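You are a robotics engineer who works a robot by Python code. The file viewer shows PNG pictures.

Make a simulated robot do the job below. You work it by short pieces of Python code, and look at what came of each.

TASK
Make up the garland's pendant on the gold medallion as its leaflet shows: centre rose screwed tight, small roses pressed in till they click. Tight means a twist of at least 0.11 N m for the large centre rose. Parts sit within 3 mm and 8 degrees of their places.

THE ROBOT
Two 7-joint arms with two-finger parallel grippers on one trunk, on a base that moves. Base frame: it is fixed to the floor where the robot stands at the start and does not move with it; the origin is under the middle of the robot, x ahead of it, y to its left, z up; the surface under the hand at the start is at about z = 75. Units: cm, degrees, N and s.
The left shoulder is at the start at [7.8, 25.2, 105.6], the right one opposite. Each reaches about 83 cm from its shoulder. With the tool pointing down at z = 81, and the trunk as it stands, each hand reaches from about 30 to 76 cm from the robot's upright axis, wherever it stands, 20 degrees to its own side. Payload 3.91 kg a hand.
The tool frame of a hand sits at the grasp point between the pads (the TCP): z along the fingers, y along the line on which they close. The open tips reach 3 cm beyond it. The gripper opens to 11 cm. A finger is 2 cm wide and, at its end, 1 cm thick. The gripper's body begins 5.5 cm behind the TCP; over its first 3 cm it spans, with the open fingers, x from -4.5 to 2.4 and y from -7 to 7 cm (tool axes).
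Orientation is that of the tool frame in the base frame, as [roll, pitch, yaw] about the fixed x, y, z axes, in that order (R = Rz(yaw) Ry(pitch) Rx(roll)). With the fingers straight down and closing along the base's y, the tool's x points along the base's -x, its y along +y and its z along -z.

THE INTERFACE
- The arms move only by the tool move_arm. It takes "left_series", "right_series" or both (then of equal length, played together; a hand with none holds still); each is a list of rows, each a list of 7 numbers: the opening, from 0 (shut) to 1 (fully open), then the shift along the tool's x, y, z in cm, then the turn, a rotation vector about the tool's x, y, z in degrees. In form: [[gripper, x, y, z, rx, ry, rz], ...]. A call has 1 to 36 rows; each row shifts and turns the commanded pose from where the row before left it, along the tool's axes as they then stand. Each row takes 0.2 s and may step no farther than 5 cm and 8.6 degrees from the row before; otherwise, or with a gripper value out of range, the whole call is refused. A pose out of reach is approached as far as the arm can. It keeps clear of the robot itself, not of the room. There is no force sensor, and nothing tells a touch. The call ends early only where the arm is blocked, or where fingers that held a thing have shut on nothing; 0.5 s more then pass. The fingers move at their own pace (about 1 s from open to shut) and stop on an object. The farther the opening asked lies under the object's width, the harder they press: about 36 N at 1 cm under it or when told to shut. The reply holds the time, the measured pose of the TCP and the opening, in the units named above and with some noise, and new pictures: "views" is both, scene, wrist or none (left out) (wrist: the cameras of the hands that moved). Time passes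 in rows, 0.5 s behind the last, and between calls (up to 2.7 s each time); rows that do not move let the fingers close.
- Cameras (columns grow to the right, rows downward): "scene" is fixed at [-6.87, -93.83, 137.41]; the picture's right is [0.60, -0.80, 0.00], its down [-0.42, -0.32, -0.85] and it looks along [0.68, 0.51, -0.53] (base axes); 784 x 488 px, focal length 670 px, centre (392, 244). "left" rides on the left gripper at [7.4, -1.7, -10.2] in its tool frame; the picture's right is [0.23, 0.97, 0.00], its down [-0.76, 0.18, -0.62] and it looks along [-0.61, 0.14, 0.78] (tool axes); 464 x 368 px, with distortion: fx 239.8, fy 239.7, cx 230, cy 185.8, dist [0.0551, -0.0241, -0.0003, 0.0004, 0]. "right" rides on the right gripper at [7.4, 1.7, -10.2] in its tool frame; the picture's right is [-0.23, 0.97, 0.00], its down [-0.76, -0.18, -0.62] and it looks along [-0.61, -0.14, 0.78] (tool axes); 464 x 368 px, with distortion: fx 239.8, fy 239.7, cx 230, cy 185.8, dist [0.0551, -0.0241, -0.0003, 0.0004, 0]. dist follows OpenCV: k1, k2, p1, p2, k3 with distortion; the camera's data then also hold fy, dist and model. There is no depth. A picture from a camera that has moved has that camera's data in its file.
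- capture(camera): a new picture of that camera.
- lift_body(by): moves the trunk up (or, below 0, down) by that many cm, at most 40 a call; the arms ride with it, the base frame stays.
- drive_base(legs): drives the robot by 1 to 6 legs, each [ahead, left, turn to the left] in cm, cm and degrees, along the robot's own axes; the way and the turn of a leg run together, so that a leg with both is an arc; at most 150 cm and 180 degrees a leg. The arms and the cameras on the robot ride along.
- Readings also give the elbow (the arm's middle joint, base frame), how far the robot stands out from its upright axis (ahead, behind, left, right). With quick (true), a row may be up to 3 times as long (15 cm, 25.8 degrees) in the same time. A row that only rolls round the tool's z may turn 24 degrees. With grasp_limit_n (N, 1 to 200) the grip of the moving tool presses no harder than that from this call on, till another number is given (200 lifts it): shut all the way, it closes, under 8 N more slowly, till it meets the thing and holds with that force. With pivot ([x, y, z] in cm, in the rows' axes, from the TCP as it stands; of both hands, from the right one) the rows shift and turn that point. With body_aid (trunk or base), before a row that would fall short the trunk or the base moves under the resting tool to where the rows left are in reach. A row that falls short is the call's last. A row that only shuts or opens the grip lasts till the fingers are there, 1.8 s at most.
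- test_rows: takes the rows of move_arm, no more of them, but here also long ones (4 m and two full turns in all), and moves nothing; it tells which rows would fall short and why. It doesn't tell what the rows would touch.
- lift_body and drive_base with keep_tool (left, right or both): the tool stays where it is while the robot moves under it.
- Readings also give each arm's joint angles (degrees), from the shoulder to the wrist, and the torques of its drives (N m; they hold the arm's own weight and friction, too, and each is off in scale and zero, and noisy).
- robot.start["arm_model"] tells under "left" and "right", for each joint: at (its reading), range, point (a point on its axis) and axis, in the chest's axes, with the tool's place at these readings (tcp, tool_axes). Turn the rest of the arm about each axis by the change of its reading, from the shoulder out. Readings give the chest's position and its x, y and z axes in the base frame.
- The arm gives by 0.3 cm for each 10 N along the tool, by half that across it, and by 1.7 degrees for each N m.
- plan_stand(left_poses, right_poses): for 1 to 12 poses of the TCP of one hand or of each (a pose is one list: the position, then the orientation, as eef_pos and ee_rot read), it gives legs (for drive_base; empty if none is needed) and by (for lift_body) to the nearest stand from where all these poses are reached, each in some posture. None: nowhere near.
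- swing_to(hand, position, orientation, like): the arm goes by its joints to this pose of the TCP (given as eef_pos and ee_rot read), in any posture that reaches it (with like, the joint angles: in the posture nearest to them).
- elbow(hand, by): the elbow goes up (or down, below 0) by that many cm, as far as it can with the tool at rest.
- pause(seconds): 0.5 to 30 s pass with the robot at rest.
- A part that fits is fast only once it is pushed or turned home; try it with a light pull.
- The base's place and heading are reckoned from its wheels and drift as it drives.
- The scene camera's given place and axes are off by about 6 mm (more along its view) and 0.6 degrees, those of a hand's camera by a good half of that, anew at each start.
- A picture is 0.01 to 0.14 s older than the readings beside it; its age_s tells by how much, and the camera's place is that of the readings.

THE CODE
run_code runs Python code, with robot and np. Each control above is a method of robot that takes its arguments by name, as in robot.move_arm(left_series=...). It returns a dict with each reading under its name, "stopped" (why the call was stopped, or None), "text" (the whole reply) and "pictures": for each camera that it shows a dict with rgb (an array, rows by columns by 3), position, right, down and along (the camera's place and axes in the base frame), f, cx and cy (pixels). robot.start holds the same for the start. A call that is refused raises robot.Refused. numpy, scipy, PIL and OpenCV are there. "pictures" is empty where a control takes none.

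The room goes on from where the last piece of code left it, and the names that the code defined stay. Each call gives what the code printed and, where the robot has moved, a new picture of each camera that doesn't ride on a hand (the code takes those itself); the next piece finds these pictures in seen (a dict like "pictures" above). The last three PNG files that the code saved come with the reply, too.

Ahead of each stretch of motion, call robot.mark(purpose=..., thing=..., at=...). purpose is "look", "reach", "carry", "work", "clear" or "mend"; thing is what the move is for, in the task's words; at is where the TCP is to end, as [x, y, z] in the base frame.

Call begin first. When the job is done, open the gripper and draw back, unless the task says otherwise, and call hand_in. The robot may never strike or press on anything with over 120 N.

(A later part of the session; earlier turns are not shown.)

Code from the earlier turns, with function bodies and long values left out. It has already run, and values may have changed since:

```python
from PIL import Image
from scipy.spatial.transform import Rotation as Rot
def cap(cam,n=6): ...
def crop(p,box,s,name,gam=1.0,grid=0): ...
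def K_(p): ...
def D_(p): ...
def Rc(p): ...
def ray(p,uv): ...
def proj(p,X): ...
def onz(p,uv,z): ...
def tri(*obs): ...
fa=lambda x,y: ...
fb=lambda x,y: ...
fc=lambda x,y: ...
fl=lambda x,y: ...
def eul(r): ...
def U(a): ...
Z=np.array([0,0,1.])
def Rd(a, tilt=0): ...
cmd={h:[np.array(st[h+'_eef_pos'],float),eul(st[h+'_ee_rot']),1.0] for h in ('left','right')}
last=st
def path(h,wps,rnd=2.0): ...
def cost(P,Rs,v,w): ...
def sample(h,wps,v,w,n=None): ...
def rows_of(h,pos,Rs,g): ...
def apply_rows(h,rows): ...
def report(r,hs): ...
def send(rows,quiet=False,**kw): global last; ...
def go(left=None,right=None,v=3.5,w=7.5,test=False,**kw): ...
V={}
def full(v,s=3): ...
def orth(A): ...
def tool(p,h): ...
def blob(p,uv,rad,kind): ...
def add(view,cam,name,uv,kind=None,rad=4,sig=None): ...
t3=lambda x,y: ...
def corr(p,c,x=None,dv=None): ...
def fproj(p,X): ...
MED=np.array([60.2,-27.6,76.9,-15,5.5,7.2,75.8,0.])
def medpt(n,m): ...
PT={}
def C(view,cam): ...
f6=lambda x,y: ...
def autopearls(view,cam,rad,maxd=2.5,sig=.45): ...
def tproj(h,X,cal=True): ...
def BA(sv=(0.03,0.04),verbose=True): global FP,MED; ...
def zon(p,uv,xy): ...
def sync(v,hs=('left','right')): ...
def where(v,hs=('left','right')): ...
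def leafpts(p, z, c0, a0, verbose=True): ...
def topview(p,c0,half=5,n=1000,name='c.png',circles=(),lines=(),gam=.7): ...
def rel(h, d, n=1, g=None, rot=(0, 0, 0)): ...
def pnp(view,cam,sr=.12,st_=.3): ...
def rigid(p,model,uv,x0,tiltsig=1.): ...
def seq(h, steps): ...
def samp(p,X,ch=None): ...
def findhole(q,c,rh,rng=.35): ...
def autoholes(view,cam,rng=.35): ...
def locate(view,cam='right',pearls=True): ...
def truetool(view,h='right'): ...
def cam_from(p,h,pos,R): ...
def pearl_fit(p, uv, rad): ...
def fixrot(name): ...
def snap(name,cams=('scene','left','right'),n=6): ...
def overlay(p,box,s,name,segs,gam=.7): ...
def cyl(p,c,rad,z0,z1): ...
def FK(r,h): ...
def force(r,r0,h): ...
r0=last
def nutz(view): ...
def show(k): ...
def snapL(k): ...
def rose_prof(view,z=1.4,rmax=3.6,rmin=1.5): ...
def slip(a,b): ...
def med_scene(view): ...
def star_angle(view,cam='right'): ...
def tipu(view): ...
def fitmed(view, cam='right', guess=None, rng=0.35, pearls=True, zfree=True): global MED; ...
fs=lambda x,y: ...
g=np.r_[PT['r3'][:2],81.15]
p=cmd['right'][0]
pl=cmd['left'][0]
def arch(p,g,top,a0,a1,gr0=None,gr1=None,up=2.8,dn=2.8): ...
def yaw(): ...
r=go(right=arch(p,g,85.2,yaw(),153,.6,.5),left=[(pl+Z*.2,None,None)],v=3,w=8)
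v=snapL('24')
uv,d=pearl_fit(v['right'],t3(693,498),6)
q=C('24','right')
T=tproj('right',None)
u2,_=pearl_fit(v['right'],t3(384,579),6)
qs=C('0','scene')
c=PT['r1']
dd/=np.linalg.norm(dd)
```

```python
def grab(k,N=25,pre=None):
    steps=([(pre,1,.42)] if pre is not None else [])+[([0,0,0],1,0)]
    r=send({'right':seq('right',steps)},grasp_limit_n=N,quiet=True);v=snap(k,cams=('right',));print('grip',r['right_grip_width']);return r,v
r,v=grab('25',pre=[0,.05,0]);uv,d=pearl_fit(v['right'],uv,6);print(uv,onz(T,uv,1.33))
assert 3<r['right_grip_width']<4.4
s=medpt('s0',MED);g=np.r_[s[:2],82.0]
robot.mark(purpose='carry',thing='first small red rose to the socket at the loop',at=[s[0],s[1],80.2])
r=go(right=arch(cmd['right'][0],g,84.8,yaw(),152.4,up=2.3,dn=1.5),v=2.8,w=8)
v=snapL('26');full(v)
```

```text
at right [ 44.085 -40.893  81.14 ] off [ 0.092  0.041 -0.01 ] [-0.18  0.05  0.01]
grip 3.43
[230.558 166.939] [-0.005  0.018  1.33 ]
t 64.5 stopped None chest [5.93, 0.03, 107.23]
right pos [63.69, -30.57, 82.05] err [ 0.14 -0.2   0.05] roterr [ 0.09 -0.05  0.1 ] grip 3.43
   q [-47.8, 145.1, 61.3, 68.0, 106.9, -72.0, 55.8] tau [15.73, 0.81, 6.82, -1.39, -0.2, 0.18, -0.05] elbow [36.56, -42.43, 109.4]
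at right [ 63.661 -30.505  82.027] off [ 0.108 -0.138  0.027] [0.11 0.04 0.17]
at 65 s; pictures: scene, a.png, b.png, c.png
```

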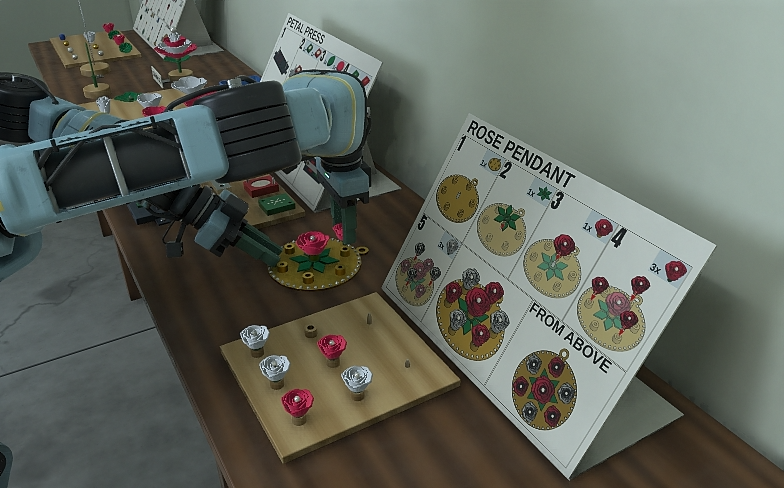

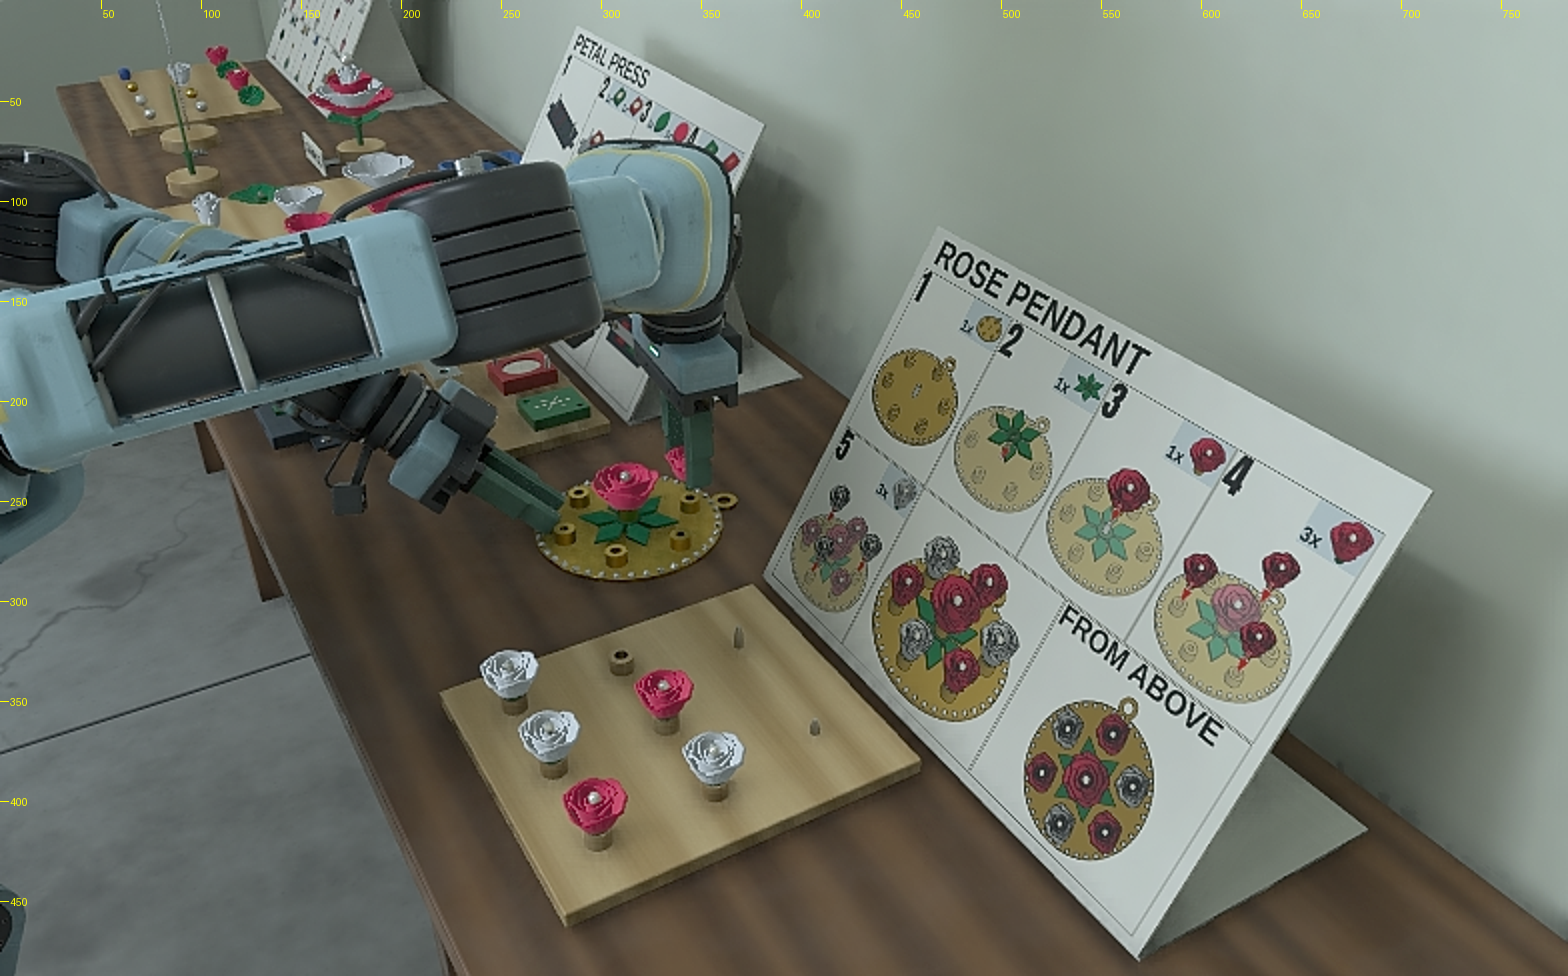

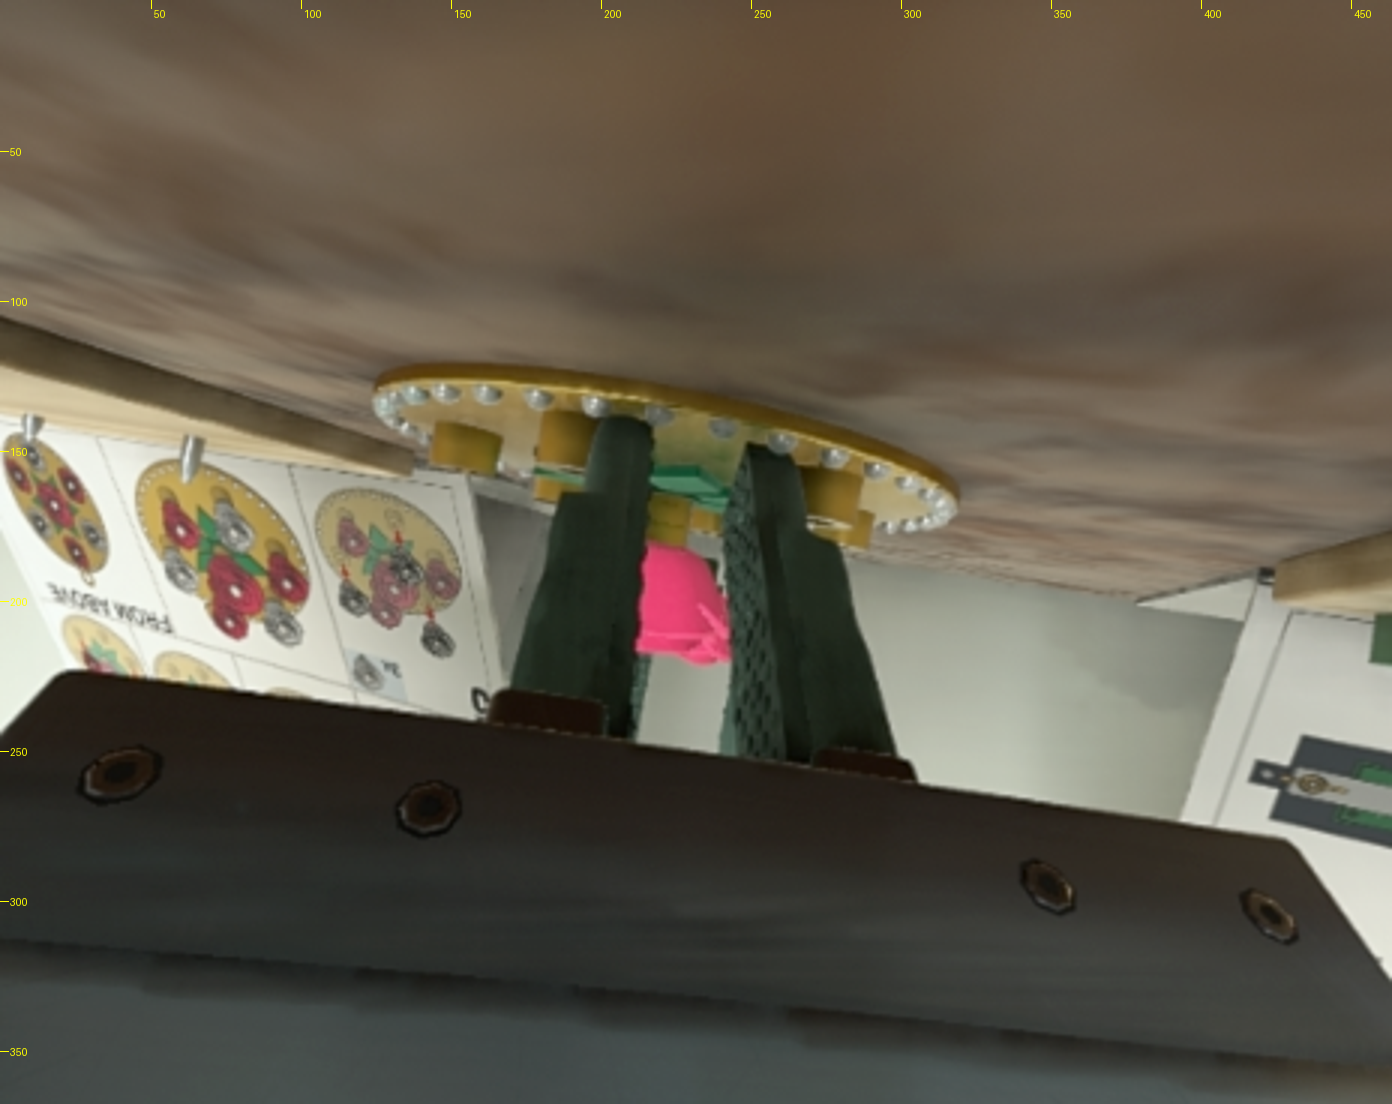

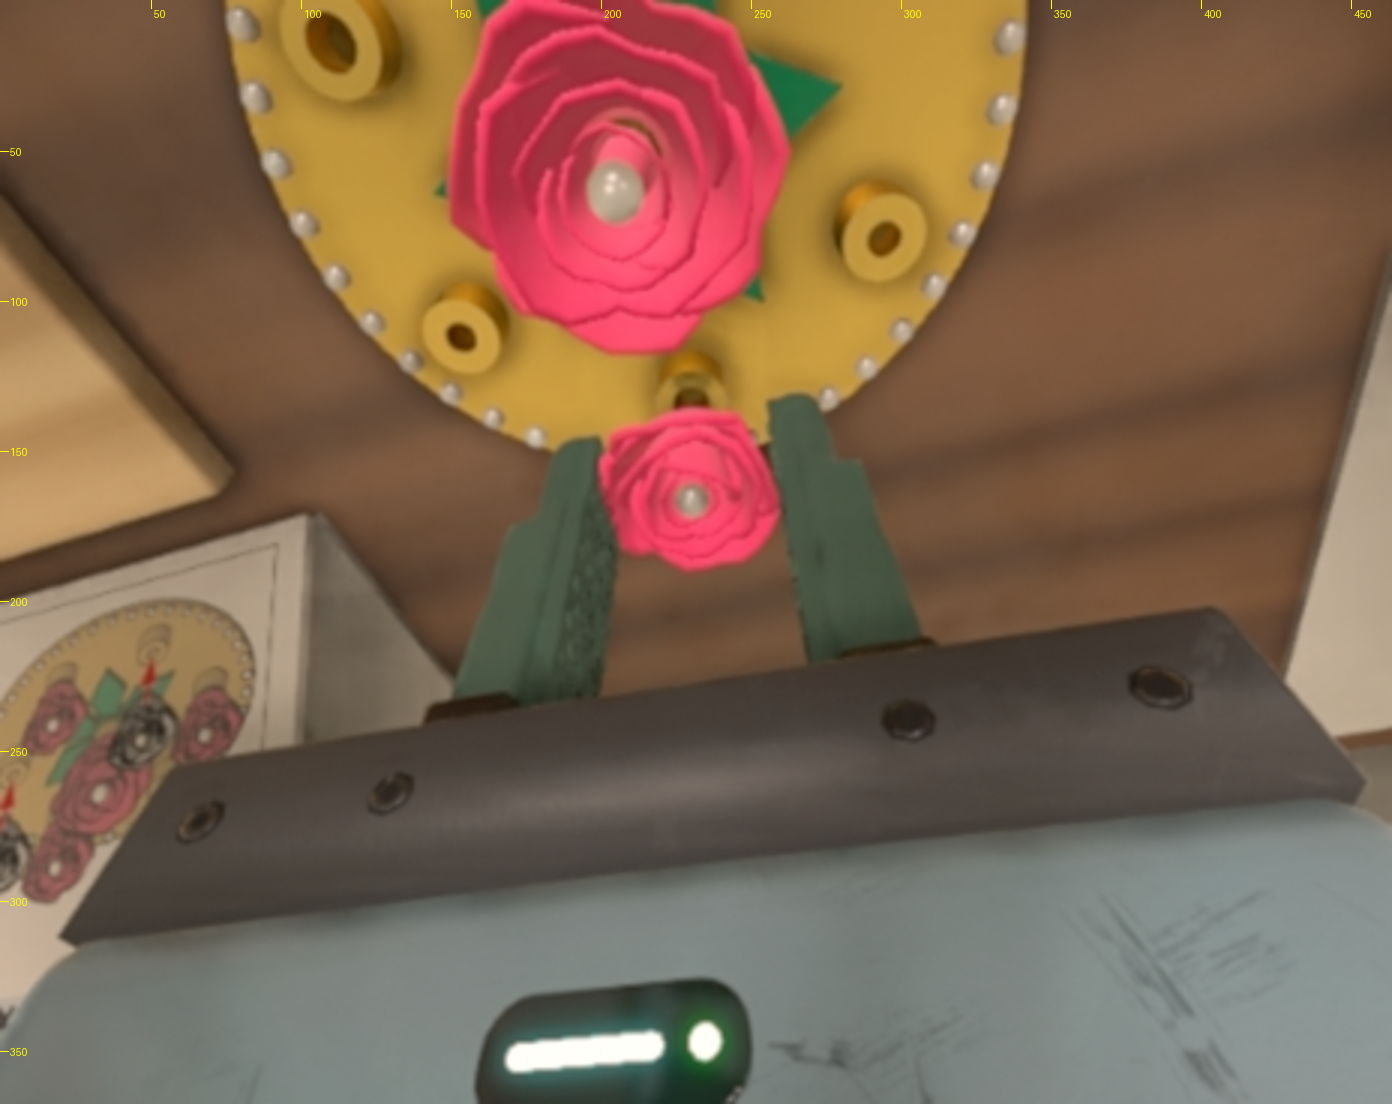

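```python
def offset(k,i,uv,pz=1.33):
    x=fitmed(k);q=C(k,'right');p,R=truetool(k)
    a=onz(T,uv,pz);tip=p+R@np.array([a[0],a[1],4.8]);s=medpt('s%d'%i,MED)+Z*x[3]
    print('bead in tool',a,'tip',tip,'socket',s,'need',(s-tip).round(3))
    im=topview(q,s,half=3,n=600,circles=(.43 if i%2==0 else .33,.86),gam=.8)
    qs=C(k,'scene');u=fproj(qs,s)[0].astype(int);overlay(qs,(u[0]-30,u[1]-40,u[0]+30,u[1]+20),11,'a.png',cyl(qs,s,.35,76.5,78.3))
    return (s-tip)*[1,1,0]
uv,d=pearl_fit(v['right'],uv,6);dxy=offset('26',0,uv)
crop(v['left'],(200,155,260,225),11,'b.png',.6,10)
```

```text
med 26 [ 58.641 -27.769 -27.495  -0.01 ] ['s1', 's4', 's5'] 20 rms 0.4
bead in tool [-0.007  0.024  1.33 ] tip [ 63.567 -30.34   77.2  ] socket [ 63.512 -30.303  76.524] need [-0.056  0.037 -0.676]
at 65 s; pictures: c.png, a.png, b.png
```

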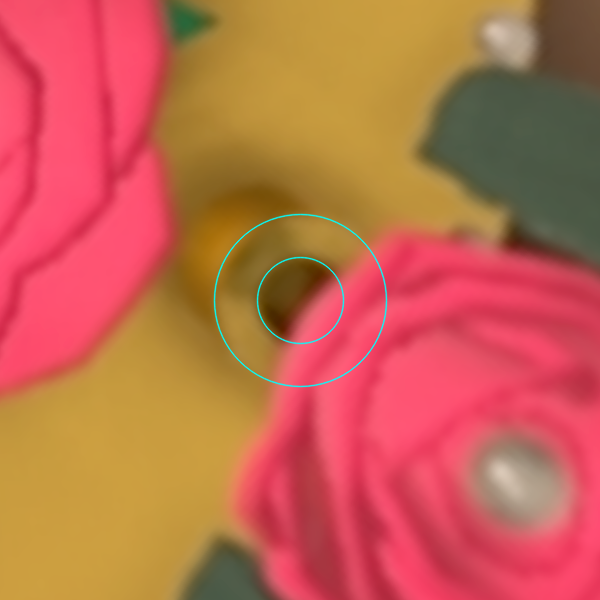

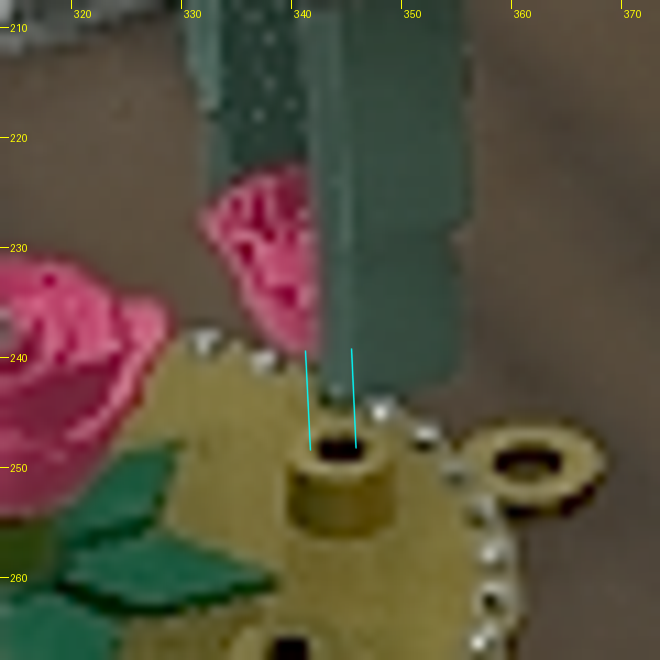

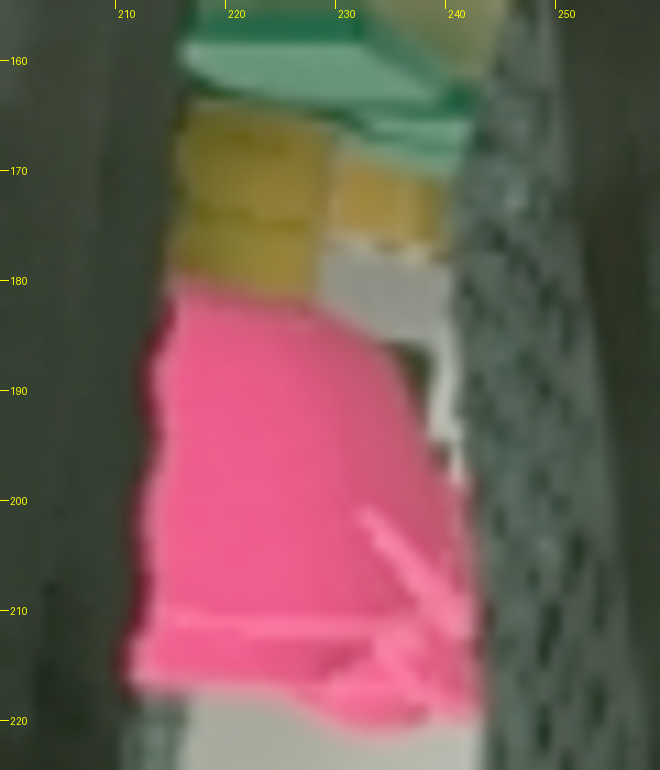

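```python
r0=last
r=send({'right':seq('right',[(dxy+[0,0,-.45],1),([0,0,-.9],3)])})
F=force(r,r0,'right');v=snapL('27');x=fitmed('27');u2,d=pearl_fit(v['right'],uv,6);print(F,u2-uv)
if F[2]>-5 and abs(u2-uv).max()<1:
    robot.mark(purpose='work',thing='press the first small red rose home',at=[s[0],s[1],80.2])
    r=send({'right':seq('right',[([0,0,-.85],3)])})
    F=force(r,r0,'right');v=snapL('28');x=fitmed('28');u2,d=pearl_fit(v['right'],uv,6);print(F,u2-uv)
crop(V['27']['left'],(200,155,260,225),11,'a.png',.6,10)
crop(v['left'],(200,155,260,225),11,'b.png',.6,10)
crop(v['right'],(110,40,350,240),4,'c.png',1,20)
```

```text
t 65.8 stopped None chest [5.94, 0.03, 107.23]
right pos [63.51, -30.51, 80.6] err [ 0.01 -0.18 -0.05] roterr [ 0.04 -0.13  0.1 ] grip 3.43
   q [-49.0, 145.3, 60.8, 67.9, 106.5, -70.6, 56.1] tau [15.36, 1.26, 6.39, -0.97, 0.08, 0.06, -0.07] elbow [36.39, -41.76, 108.89]
at right [ 63.539 -30.384  80.732] off [ 0.042 -0.053  0.082] [-0.02 -0.2   0.13]
med 27 [ 58.696 -27.795 -27.489  -0.008] ['s1', 's4', 's5'] 20 rms 0.36
[-1.2  0.7 -0.5] [-0.084  0.029]
t 66.6 stopped None chest [5.87, 0.07, 107.11]
right pos [63.55, -30.61, 80.13] err [ 0.05 -0.28  0.33] roterr [ 0.22 -0.23  0.1 ] grip 3.43
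   q [-49.5, 145.5, 60.8, 67.4, 106.5, -70.1, 55.8] tau [11.5, 2.84, 4.85, -0.51, 0.18, 0.37, -0.12] elbow [36.66, -41.8, 109.13]
at right [ 63.699 -30.421  80.262] off [ 0.201 -0.09   0.462] [ 0.18 -0.27  0.2 ]
med 28 [ 58.664 -27.787 -27.485  -0.454] ['s1', 's4', 's5'] 3 rms 0.07
[ 0.3  2.1 -8.1] [-0.172  0.011]
at 67 s; pictures: scene, a.png, b.png, c.png
```

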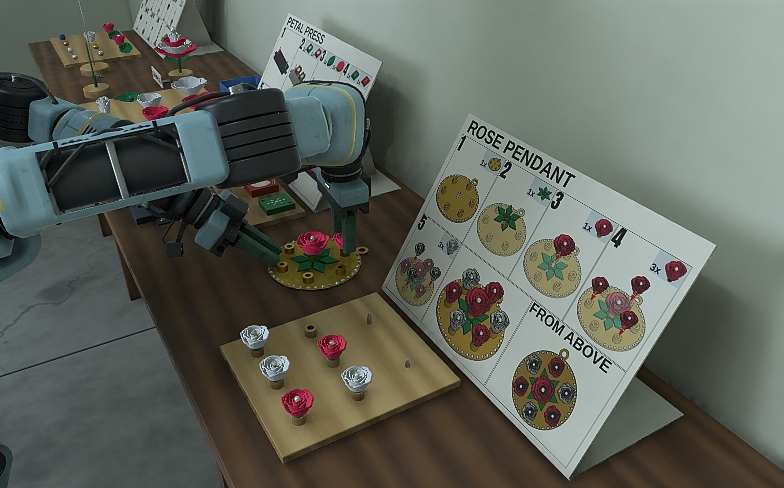

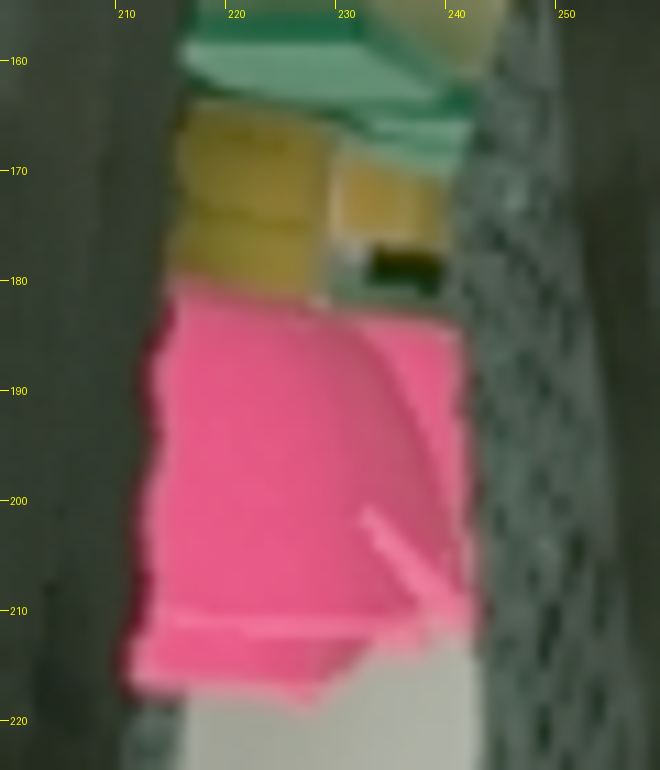

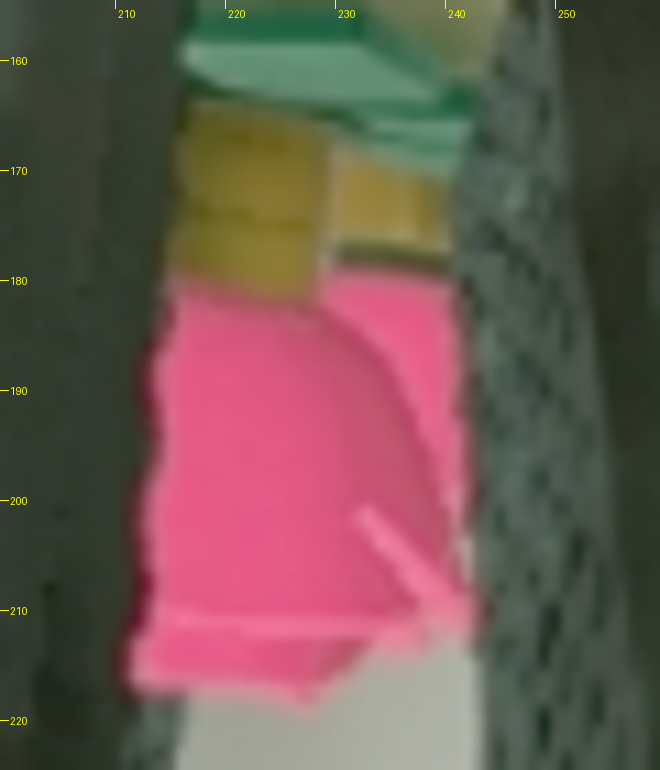

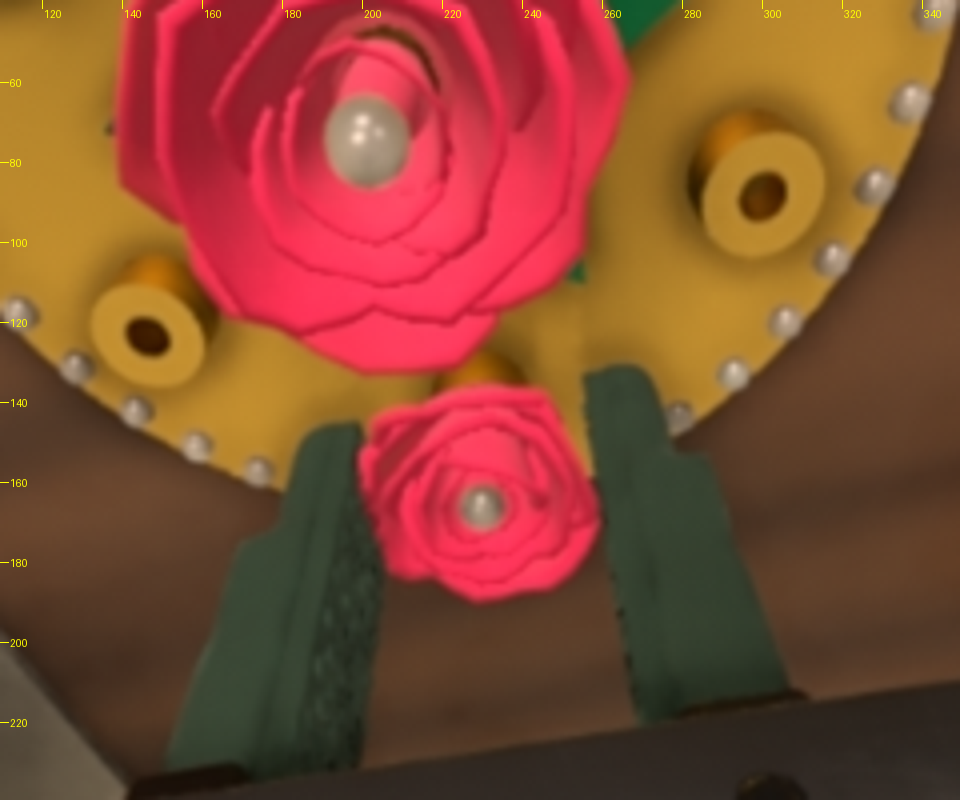

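```python
r=send({'right':seq('right',[([0,0,-.4],2)])})
F=force(r,r0,'right');v=snapL('29');x=fitmed('29',rng=.6,pearls=False);u2,d=pearl_fit(v['right'],uv,6);print(F,u2-uv,cmd['right'][0][2]-x[3])
r=send({'right':seq('right',[([0,0,1.2],3)])})
F=force(r,r0,'right');v=snapL('30');x=fitmed('30',guess=[58.69,-27.79,-27.5]);u2,d=pearl_fit(v['right'],uv,6);print(F,u2-uv,cmd['right'][0][2]-x[3])
crop(V['29']['left'],(110,110,330,225),6,'a.png',.6,10)
crop(v['left'],(110,110,330,225),6,'b.png',.6,10)
```

```text
t 67.2 stopped None chest [5.82, 0.1, 107.12]
right pos [63.55, -30.61, 80.13] err [ 0.05 -0.28  0.73] roterr [ 0.17 -0.32  0.2 ] grip 3.43
   q [-49.5, 145.5, 60.8, 67.4, 106.5, -69.9, 55.7] tau [8.55, 2.58, 2.54, 1.09, 0.27, 0.52, -0.06] elbow [36.66, -41.8, 109.13]
at right [ 63.696 -30.425  80.184] off [ 0.198 -0.094  0.784] [ 0.19 -0.39  0.15]
med 29 [ 58.67  -27.788 -27.507  -0.861] ['s1', 's4', 's5'] 3 rms 0.1
[  0.1   2.7 -14.8] [-0.177  0.041] 80.26128401400393
t 68.3 stopped None chest [6.03, 0.11, 107.1]
right pos [63.46, -30.51, 80.37] err [-0.04 -0.18 -0.23] roterr [-0.   -0.22  0.1 ] grip 3.43
   q [-49.1, 145.4, 60.6, 67.9, 106.5, -70.2, 56.0] tau [17.28, 2.07, 7.72, -1.22, 0.13, -0.33, -0.1] elbow [36.29, -42.11, 108.98]
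at right [ 63.631 -30.449  80.351] off [ 0.134 -0.119 -0.249] [-0.04 -0.18  0.2 ]
med 30 [ 58.667 -27.796 -27.367   0.296] ['s1', 's4', 's5'] 8 rms 0.32
[-2.9  0.8  4.3] [-0.137 -0.007] 80.30396968886677
at 68 s; pictures: scene, a.png, b.png
```

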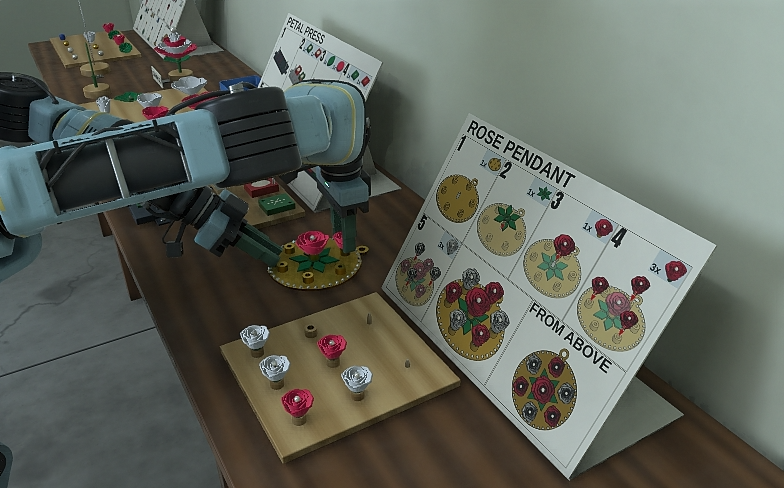

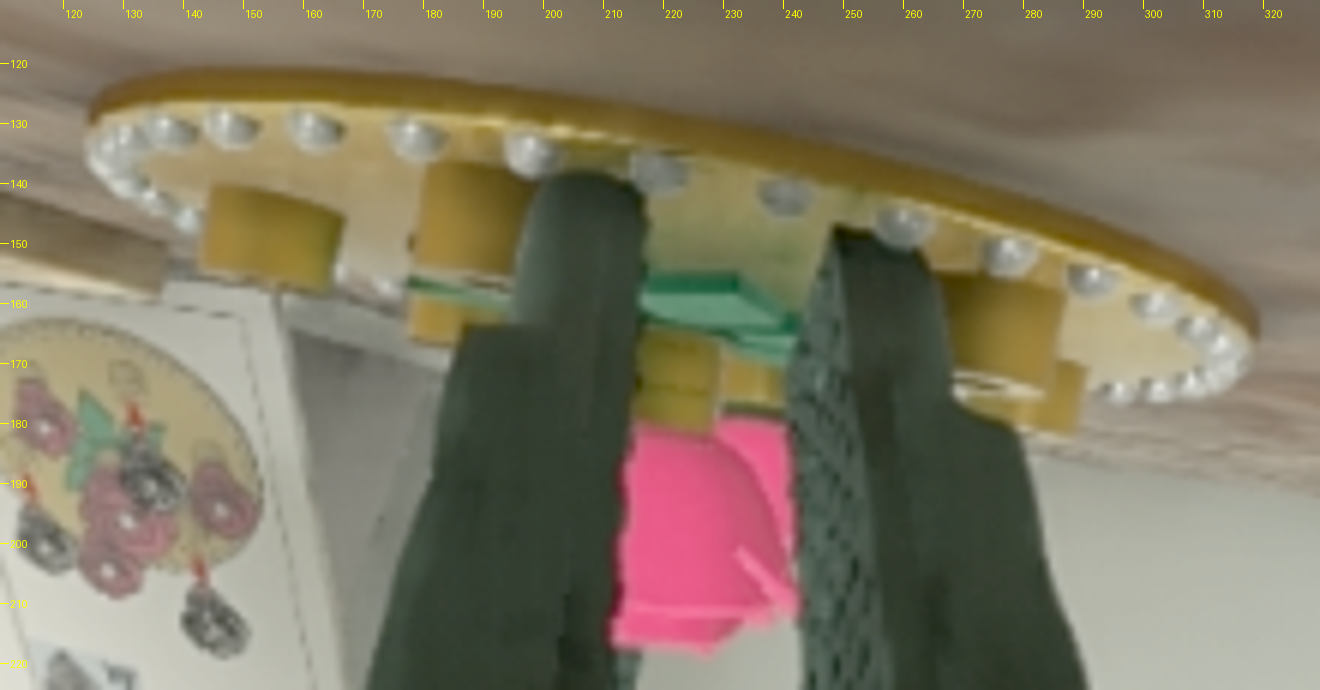

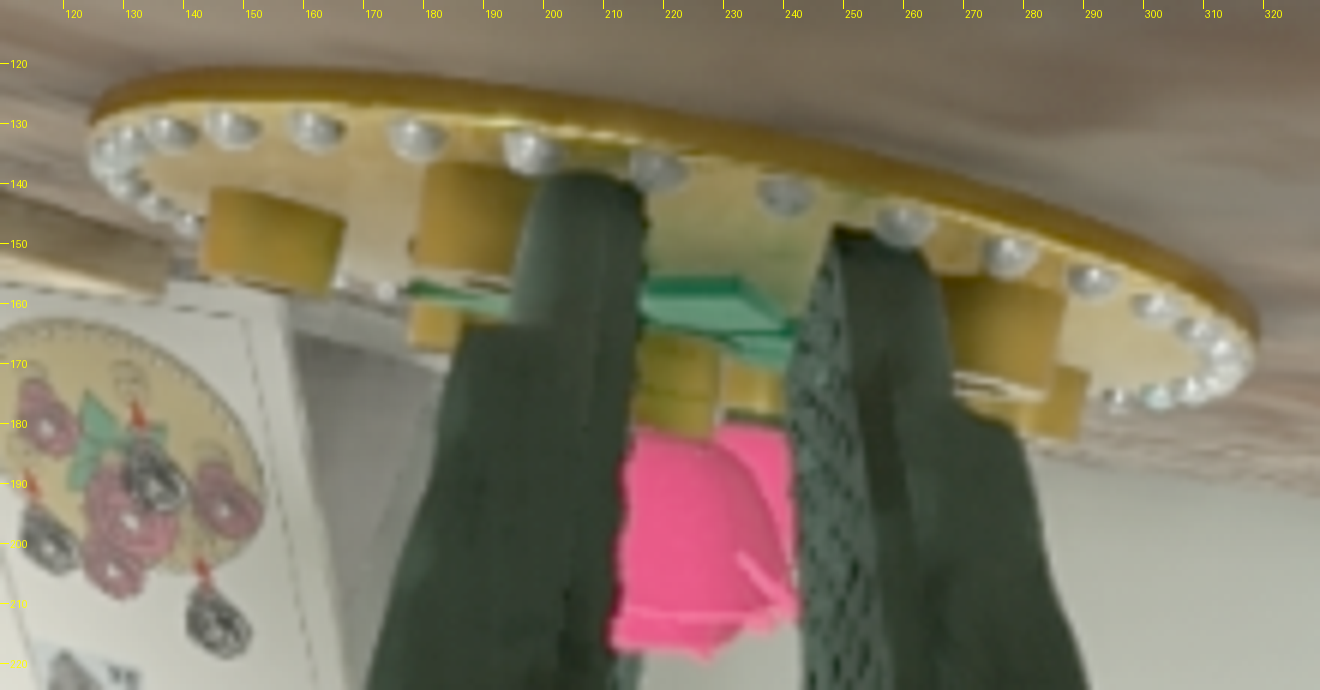

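```python
def release_and_reach(name,a,thing,done,k,down=.33):
    p=cmd['right'][0];robot.mark(purpose='clear',thing=done,at=[p[0],p[1],84.5])
    r=send({'right':seq('right',[([0,0,-down],1),([0,0,0],1,.39)])},quiet=True)
    v=snapL(k+'a');fitmed(k+'a')
    g=np.r_[PT[name][:2],81.15]+[-.02,.07,0];robot.mark(purpose='reach',thing=thing,at=g.tolist())
    return g
g=release_and_reach('r2',212.5,'second small red rose','first small red rose','31')
r=go(right=arch(cmd['right'][0],g,85.0,yaw(),205,.39,.48,up=3.6),v=3,w=8)
v=snapL('31');uv,d=pearl_fit(v['right'],uv,6);print(uv,onz(T,uv,1.33))
crop(v['right'],(0,0,464,260),3,'c.png',1,20)
```

```text
at right [ 63.38  -30.471  80.157] off [-0.118 -0.14  -0.113] [-0.01 -0.36  0.05]
med 31a [ 58.733 -27.831 -27.483  -0.   ] ['s1', 's4', 's5'] 20 rms 0.43
t 72.7 stopped None chest [5.89, 0.03, 107.3]
right pos [41.31, -47.46, 81.05] err [-0.01 -0.06 -0.1 ] roterr [-0.22  0.01  0.1 ] grip 5.22
   q [-34.7, 95.0, 54.5, 111.9, 87.0, -77.9, 1.5] tau [6.73, 8.32, 8.02, 0.43, -0.12, 0.09, -0.11] elbow [13.15, -58.05, 106.67]
at right [ 41.463 -47.368  81.073] off [ 0.145  0.029 -0.077] [-0.16  0.02  0.07]
[229.444 166.877] [ 0.015 -0.046  1.33 ]
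at 73 s; pictures: scene, c.png
```

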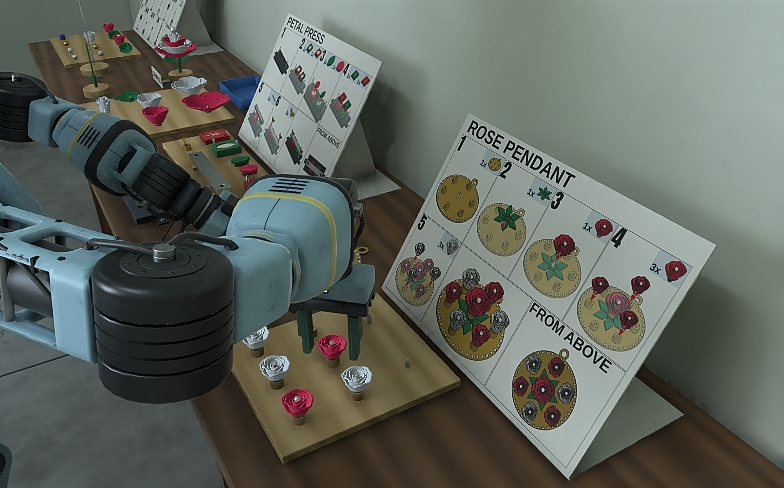

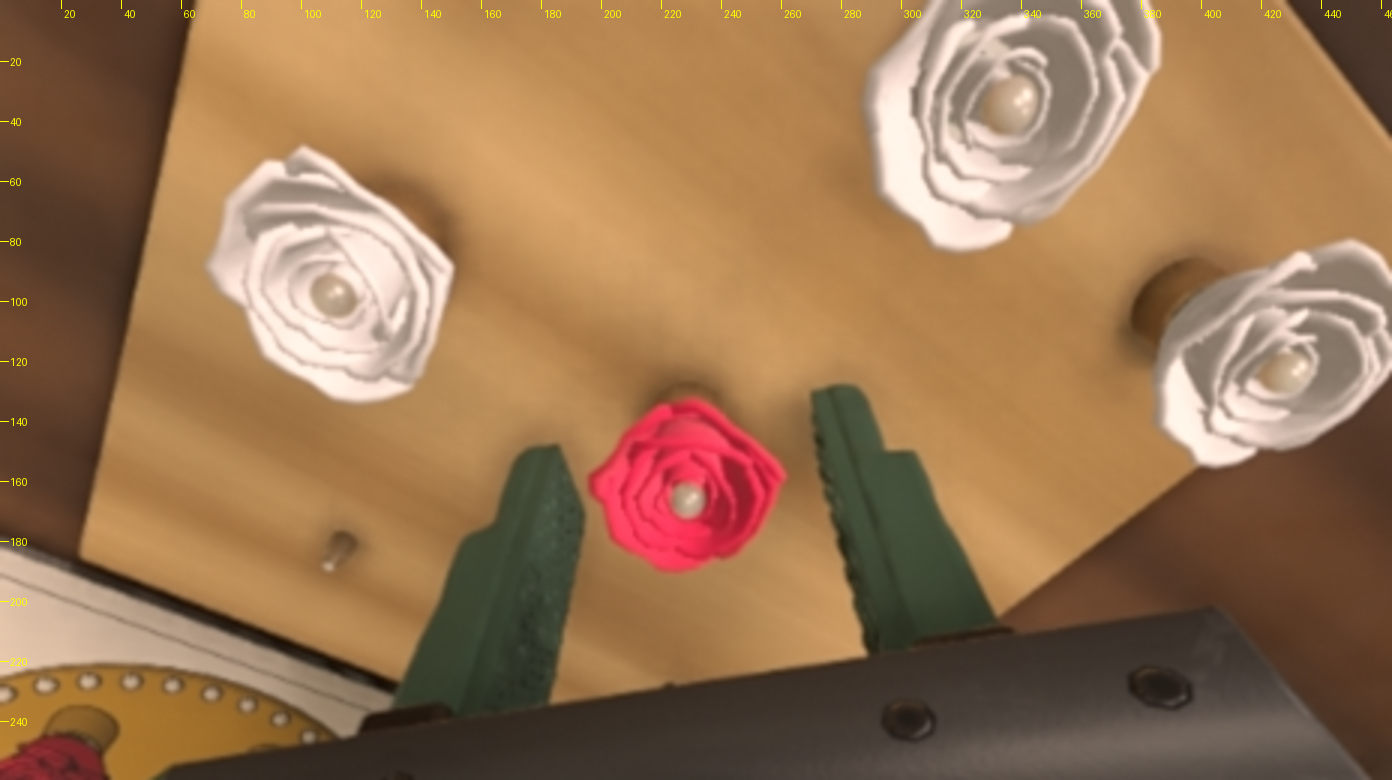

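```python
q=C('31','right');WP={'w3':onz(q,t3(334,295),79.82),'w1':onz(q,t3(1011,103),79.82),'w2':onz(q,t3(1285,372),79.82)};print(WP)
r,v=grab('32');uv,d=pearl_fit(v['right'],uv,6);print(uv,onz(T,uv,1.33))
assert 3<r['right_grip_width']<4.4
s=medpt('s4',MED);g=np.r_[s[:2],81.8]
robot.mark(purpose='carry',thing='second small red rose to its socket',at=[s[0],s[1],80.25])
r=go(right=arch(cmd['right'][0],g,84.2,yaw(),212.5,up=2.0,dn=1.3),v=2.8,w=8)
v=snapL('33');uv,d=pearl_fit(v['right'],uv,6);dxy=offset('33',4,uv)
crop(v['left'],(110,120,210,220),9,'b.png',.6,10)
```

```text
{'w3': array([ 38.647, -53.912,  79.82 ]), 'w1': array([ 33.912, -44.46 ,  79.82 ]), 'w2': array([ 36.585, -37.994,  79.82 ])}
at right [ 41.308 -47.312  81.222] off [-0.011  0.084  0.072] [-0.09  0.05  0.1 ]
grip 3.35
[230.957 165.742] [0.074 0.06  1.33 ]
t 76.6 stopped None chest [5.94, -0.01, 106.95]
right pos [54.18, -30.86, 81.68] err [ 0.08 -0.08 -0.12] roterr [ 0.08 -0.31 -0.2 ] grip 3.35
   q [-41.8, 130.7, 59.1, 96.9, 98.3, -70.1, 11.1] tau [12.58, 3.45, 7.62, -0.6, -0.17, 0.13, -0.13] elbow [30.8, -48.88, 110.65]
at right [ 54.237 -30.842  81.589] off [ 0.134 -0.059 -0.211] [ 0.05 -0.29 -0.04]
med 33 [ 58.72  -27.94  -27.164   0.028] ['s3'] 19 rms 0.29
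bead in tool [0.067 0.053 1.33 ] tip [ 54.043 -30.77   77.   ] socket [ 54.107 -30.917  76.562] need [ 0.064 -0.148 -0.437]
at 77 s; pictures: scene, c.png, a.png, b.png
```

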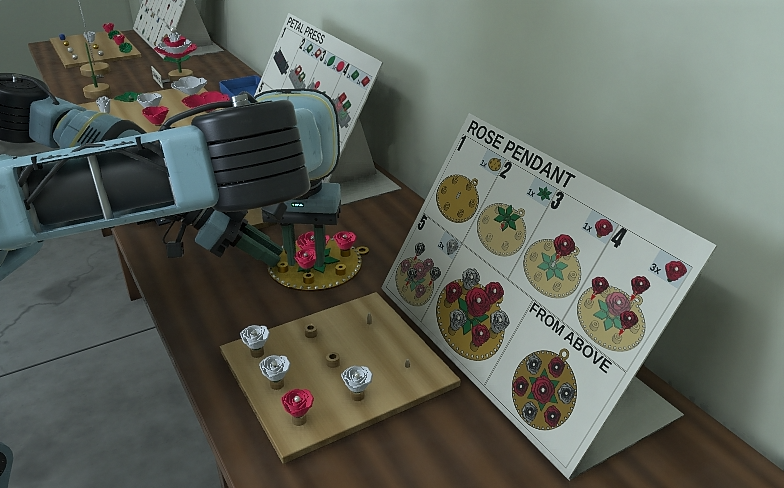

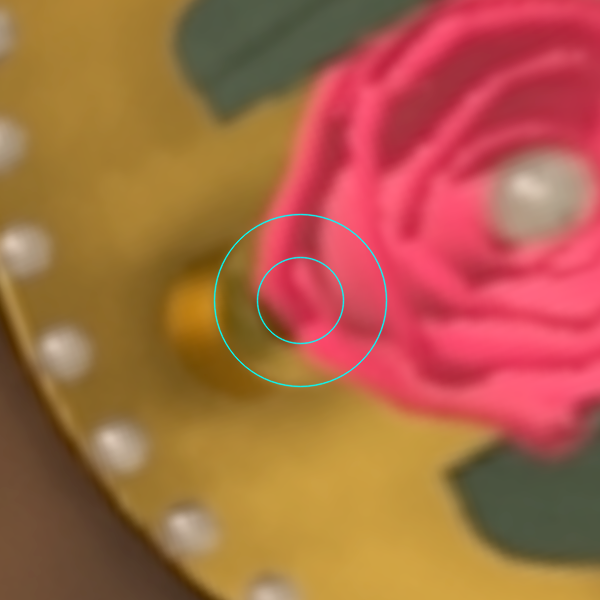

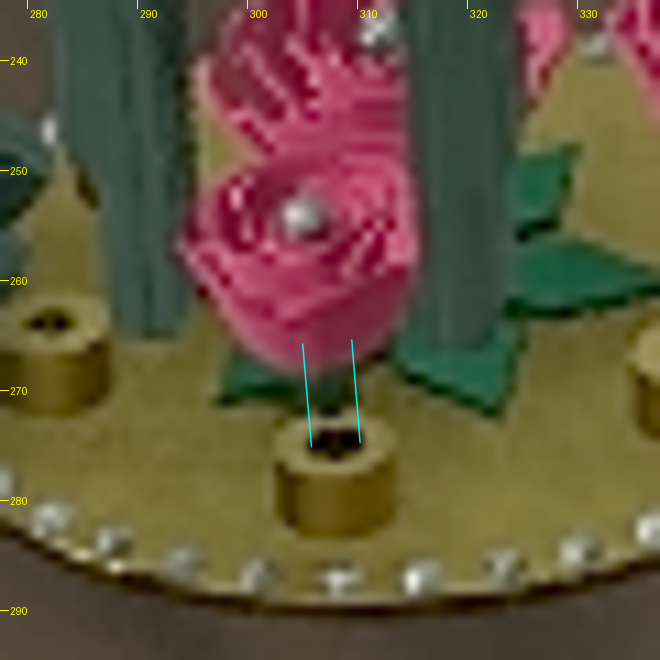

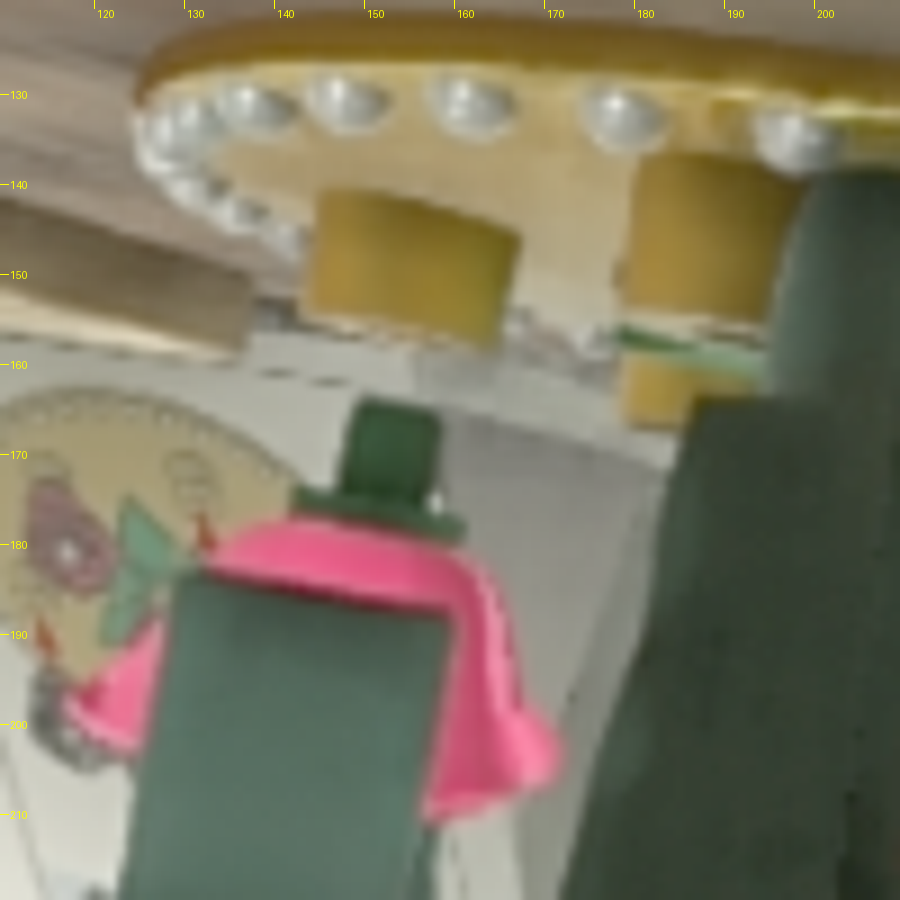

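```python
def state(k,r0,pe=True):
    global MED
    v=snapL(k);keep=MED.copy();F=force(last,r0,'right')
    try: x=fitmed(k,rng=.6,pearls=pe)
    except Exception as e: x=np.zeros(4);print('fit failed')
    MED=keep
    u2=bead(v['right'],uv);print(k,'F',F,'bead shift',u2-uv,'z read',last['right_eef_pos'][2],'z over medallion',(cmd['right'][0][2]-x[3]).round(2));return F,u2-uv,last['right_eef_pos'][2]
bead=lambda p,uv:pearl_fit(p,uv,6)[0]
def insert(k,dxy,thing,seat=80.25):
    r0=last;z=cmd['right'][0][2]
    r=send({'right':seq('right',[(dxy+[0,0,seat+1.3-z],1),([0,0,-.95],3)])},quiet=True)
    F,du,zz=state(k+'i',r0)
    if F[2]<-4.5 or abs(du).max()>1.2 or zz-cmd['right'][0][2]>.3 or r['stopped']: print('NOT FREE');return False
    p=cmd['right'][0];robot.mark(purpose='work',thing='press the '+thing+' home and try it with a light pull',at=[p[0],p[1],seat])
    r=send({'right':seq('right',[([0,0,-1.15],4)])},quiet=True)
    F,du,zz=state(k+'p',r0,False)
    if abs(zz-seat)>.25 or abs(du).max()>2 or r['stopped']: print('NOT SEATED?');return False
    r=send({'right':seq('right',[([0,0,1.12],3)])},quiet=True)
    state(k+'u',r0);return True
insert('34',U(32.5)*-.09+U(122.5)*-.13,'second small red rose')
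for k,n in(('34i','a.png'),('34p','b.png'),('34u','c.png')):
    if k in V: crop(V[k]['left'],(110,110,330,225),5,n,.6,10)
```

```text
at right [ 54.222 -31.028  80.987] off [ 0.125 -0.087  0.387] [-0.02 -0.22  0.01]
med 34i [ 58.624 -28.071 -27.055  -0.187] ['s3'] 7 rms 0.41
34i F [ 3.6  0.2 -6.9] bead shift [-0.016  0.029] z read 80.88 z over medallion 80.79
NOT FREE
at 78 s; pictures: scene, a.png
```

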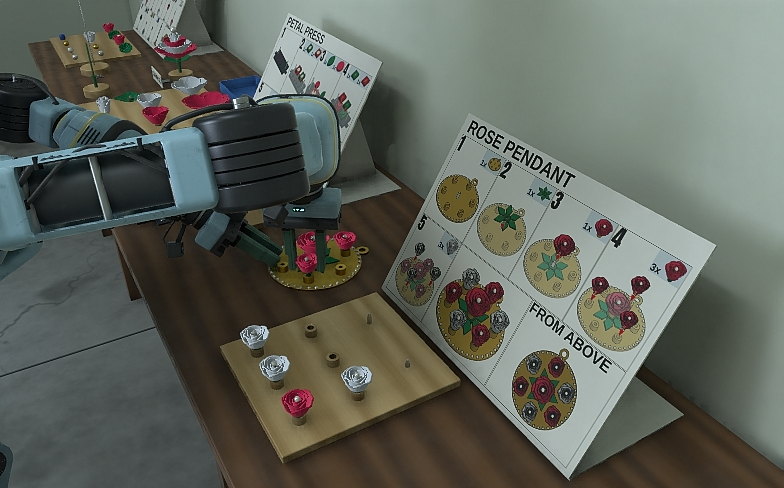

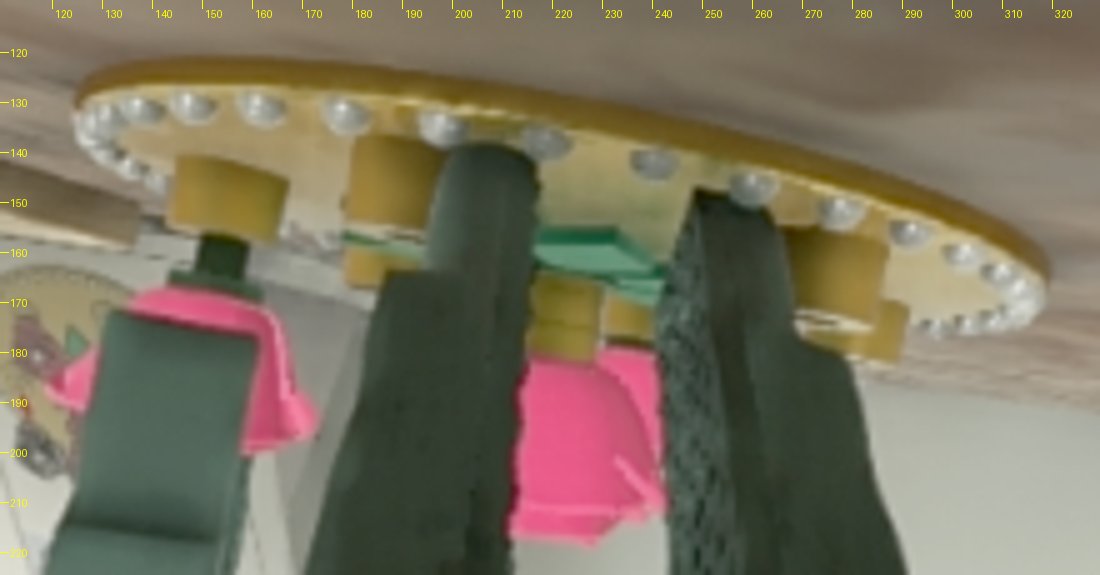

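```python
v=V['34i']
def side(ks,cam,box,s,name,gam=.6):
    Image.fromarray(np.hstack([np.array(crop(V[k][cam],box,s,name,gam,10)) for k in ks])).save(name)
side(['33','34i'],'left',(125,130,185,200),12,'b.png')
side(['33','34i'],'scene',(285,240,335,295),14,'a.png')
side(['31','33','34i'],'right',(185,100,275,200),6,'c.png',1.2)
report(last,['right'])
```

```text
t 77.8 stopped None chest [5.89, 0.01, 106.95]
right pos [54.14, -31.06, 80.88] err [ 0.04 -0.12  0.28] roterr [-0.03 -0.14 -0.  ] grip 3.35
   q [-42.6, 131.0, 58.6, 96.4, 98.0, -69.1, 10.7] tau [10.5, 2.71, 6.1, -0.94, -0.57, 0.75, -0.16] elbow [31.15, -48.75, 110.43]
at 78 s; pictures: b.png, a.png, c.png
```

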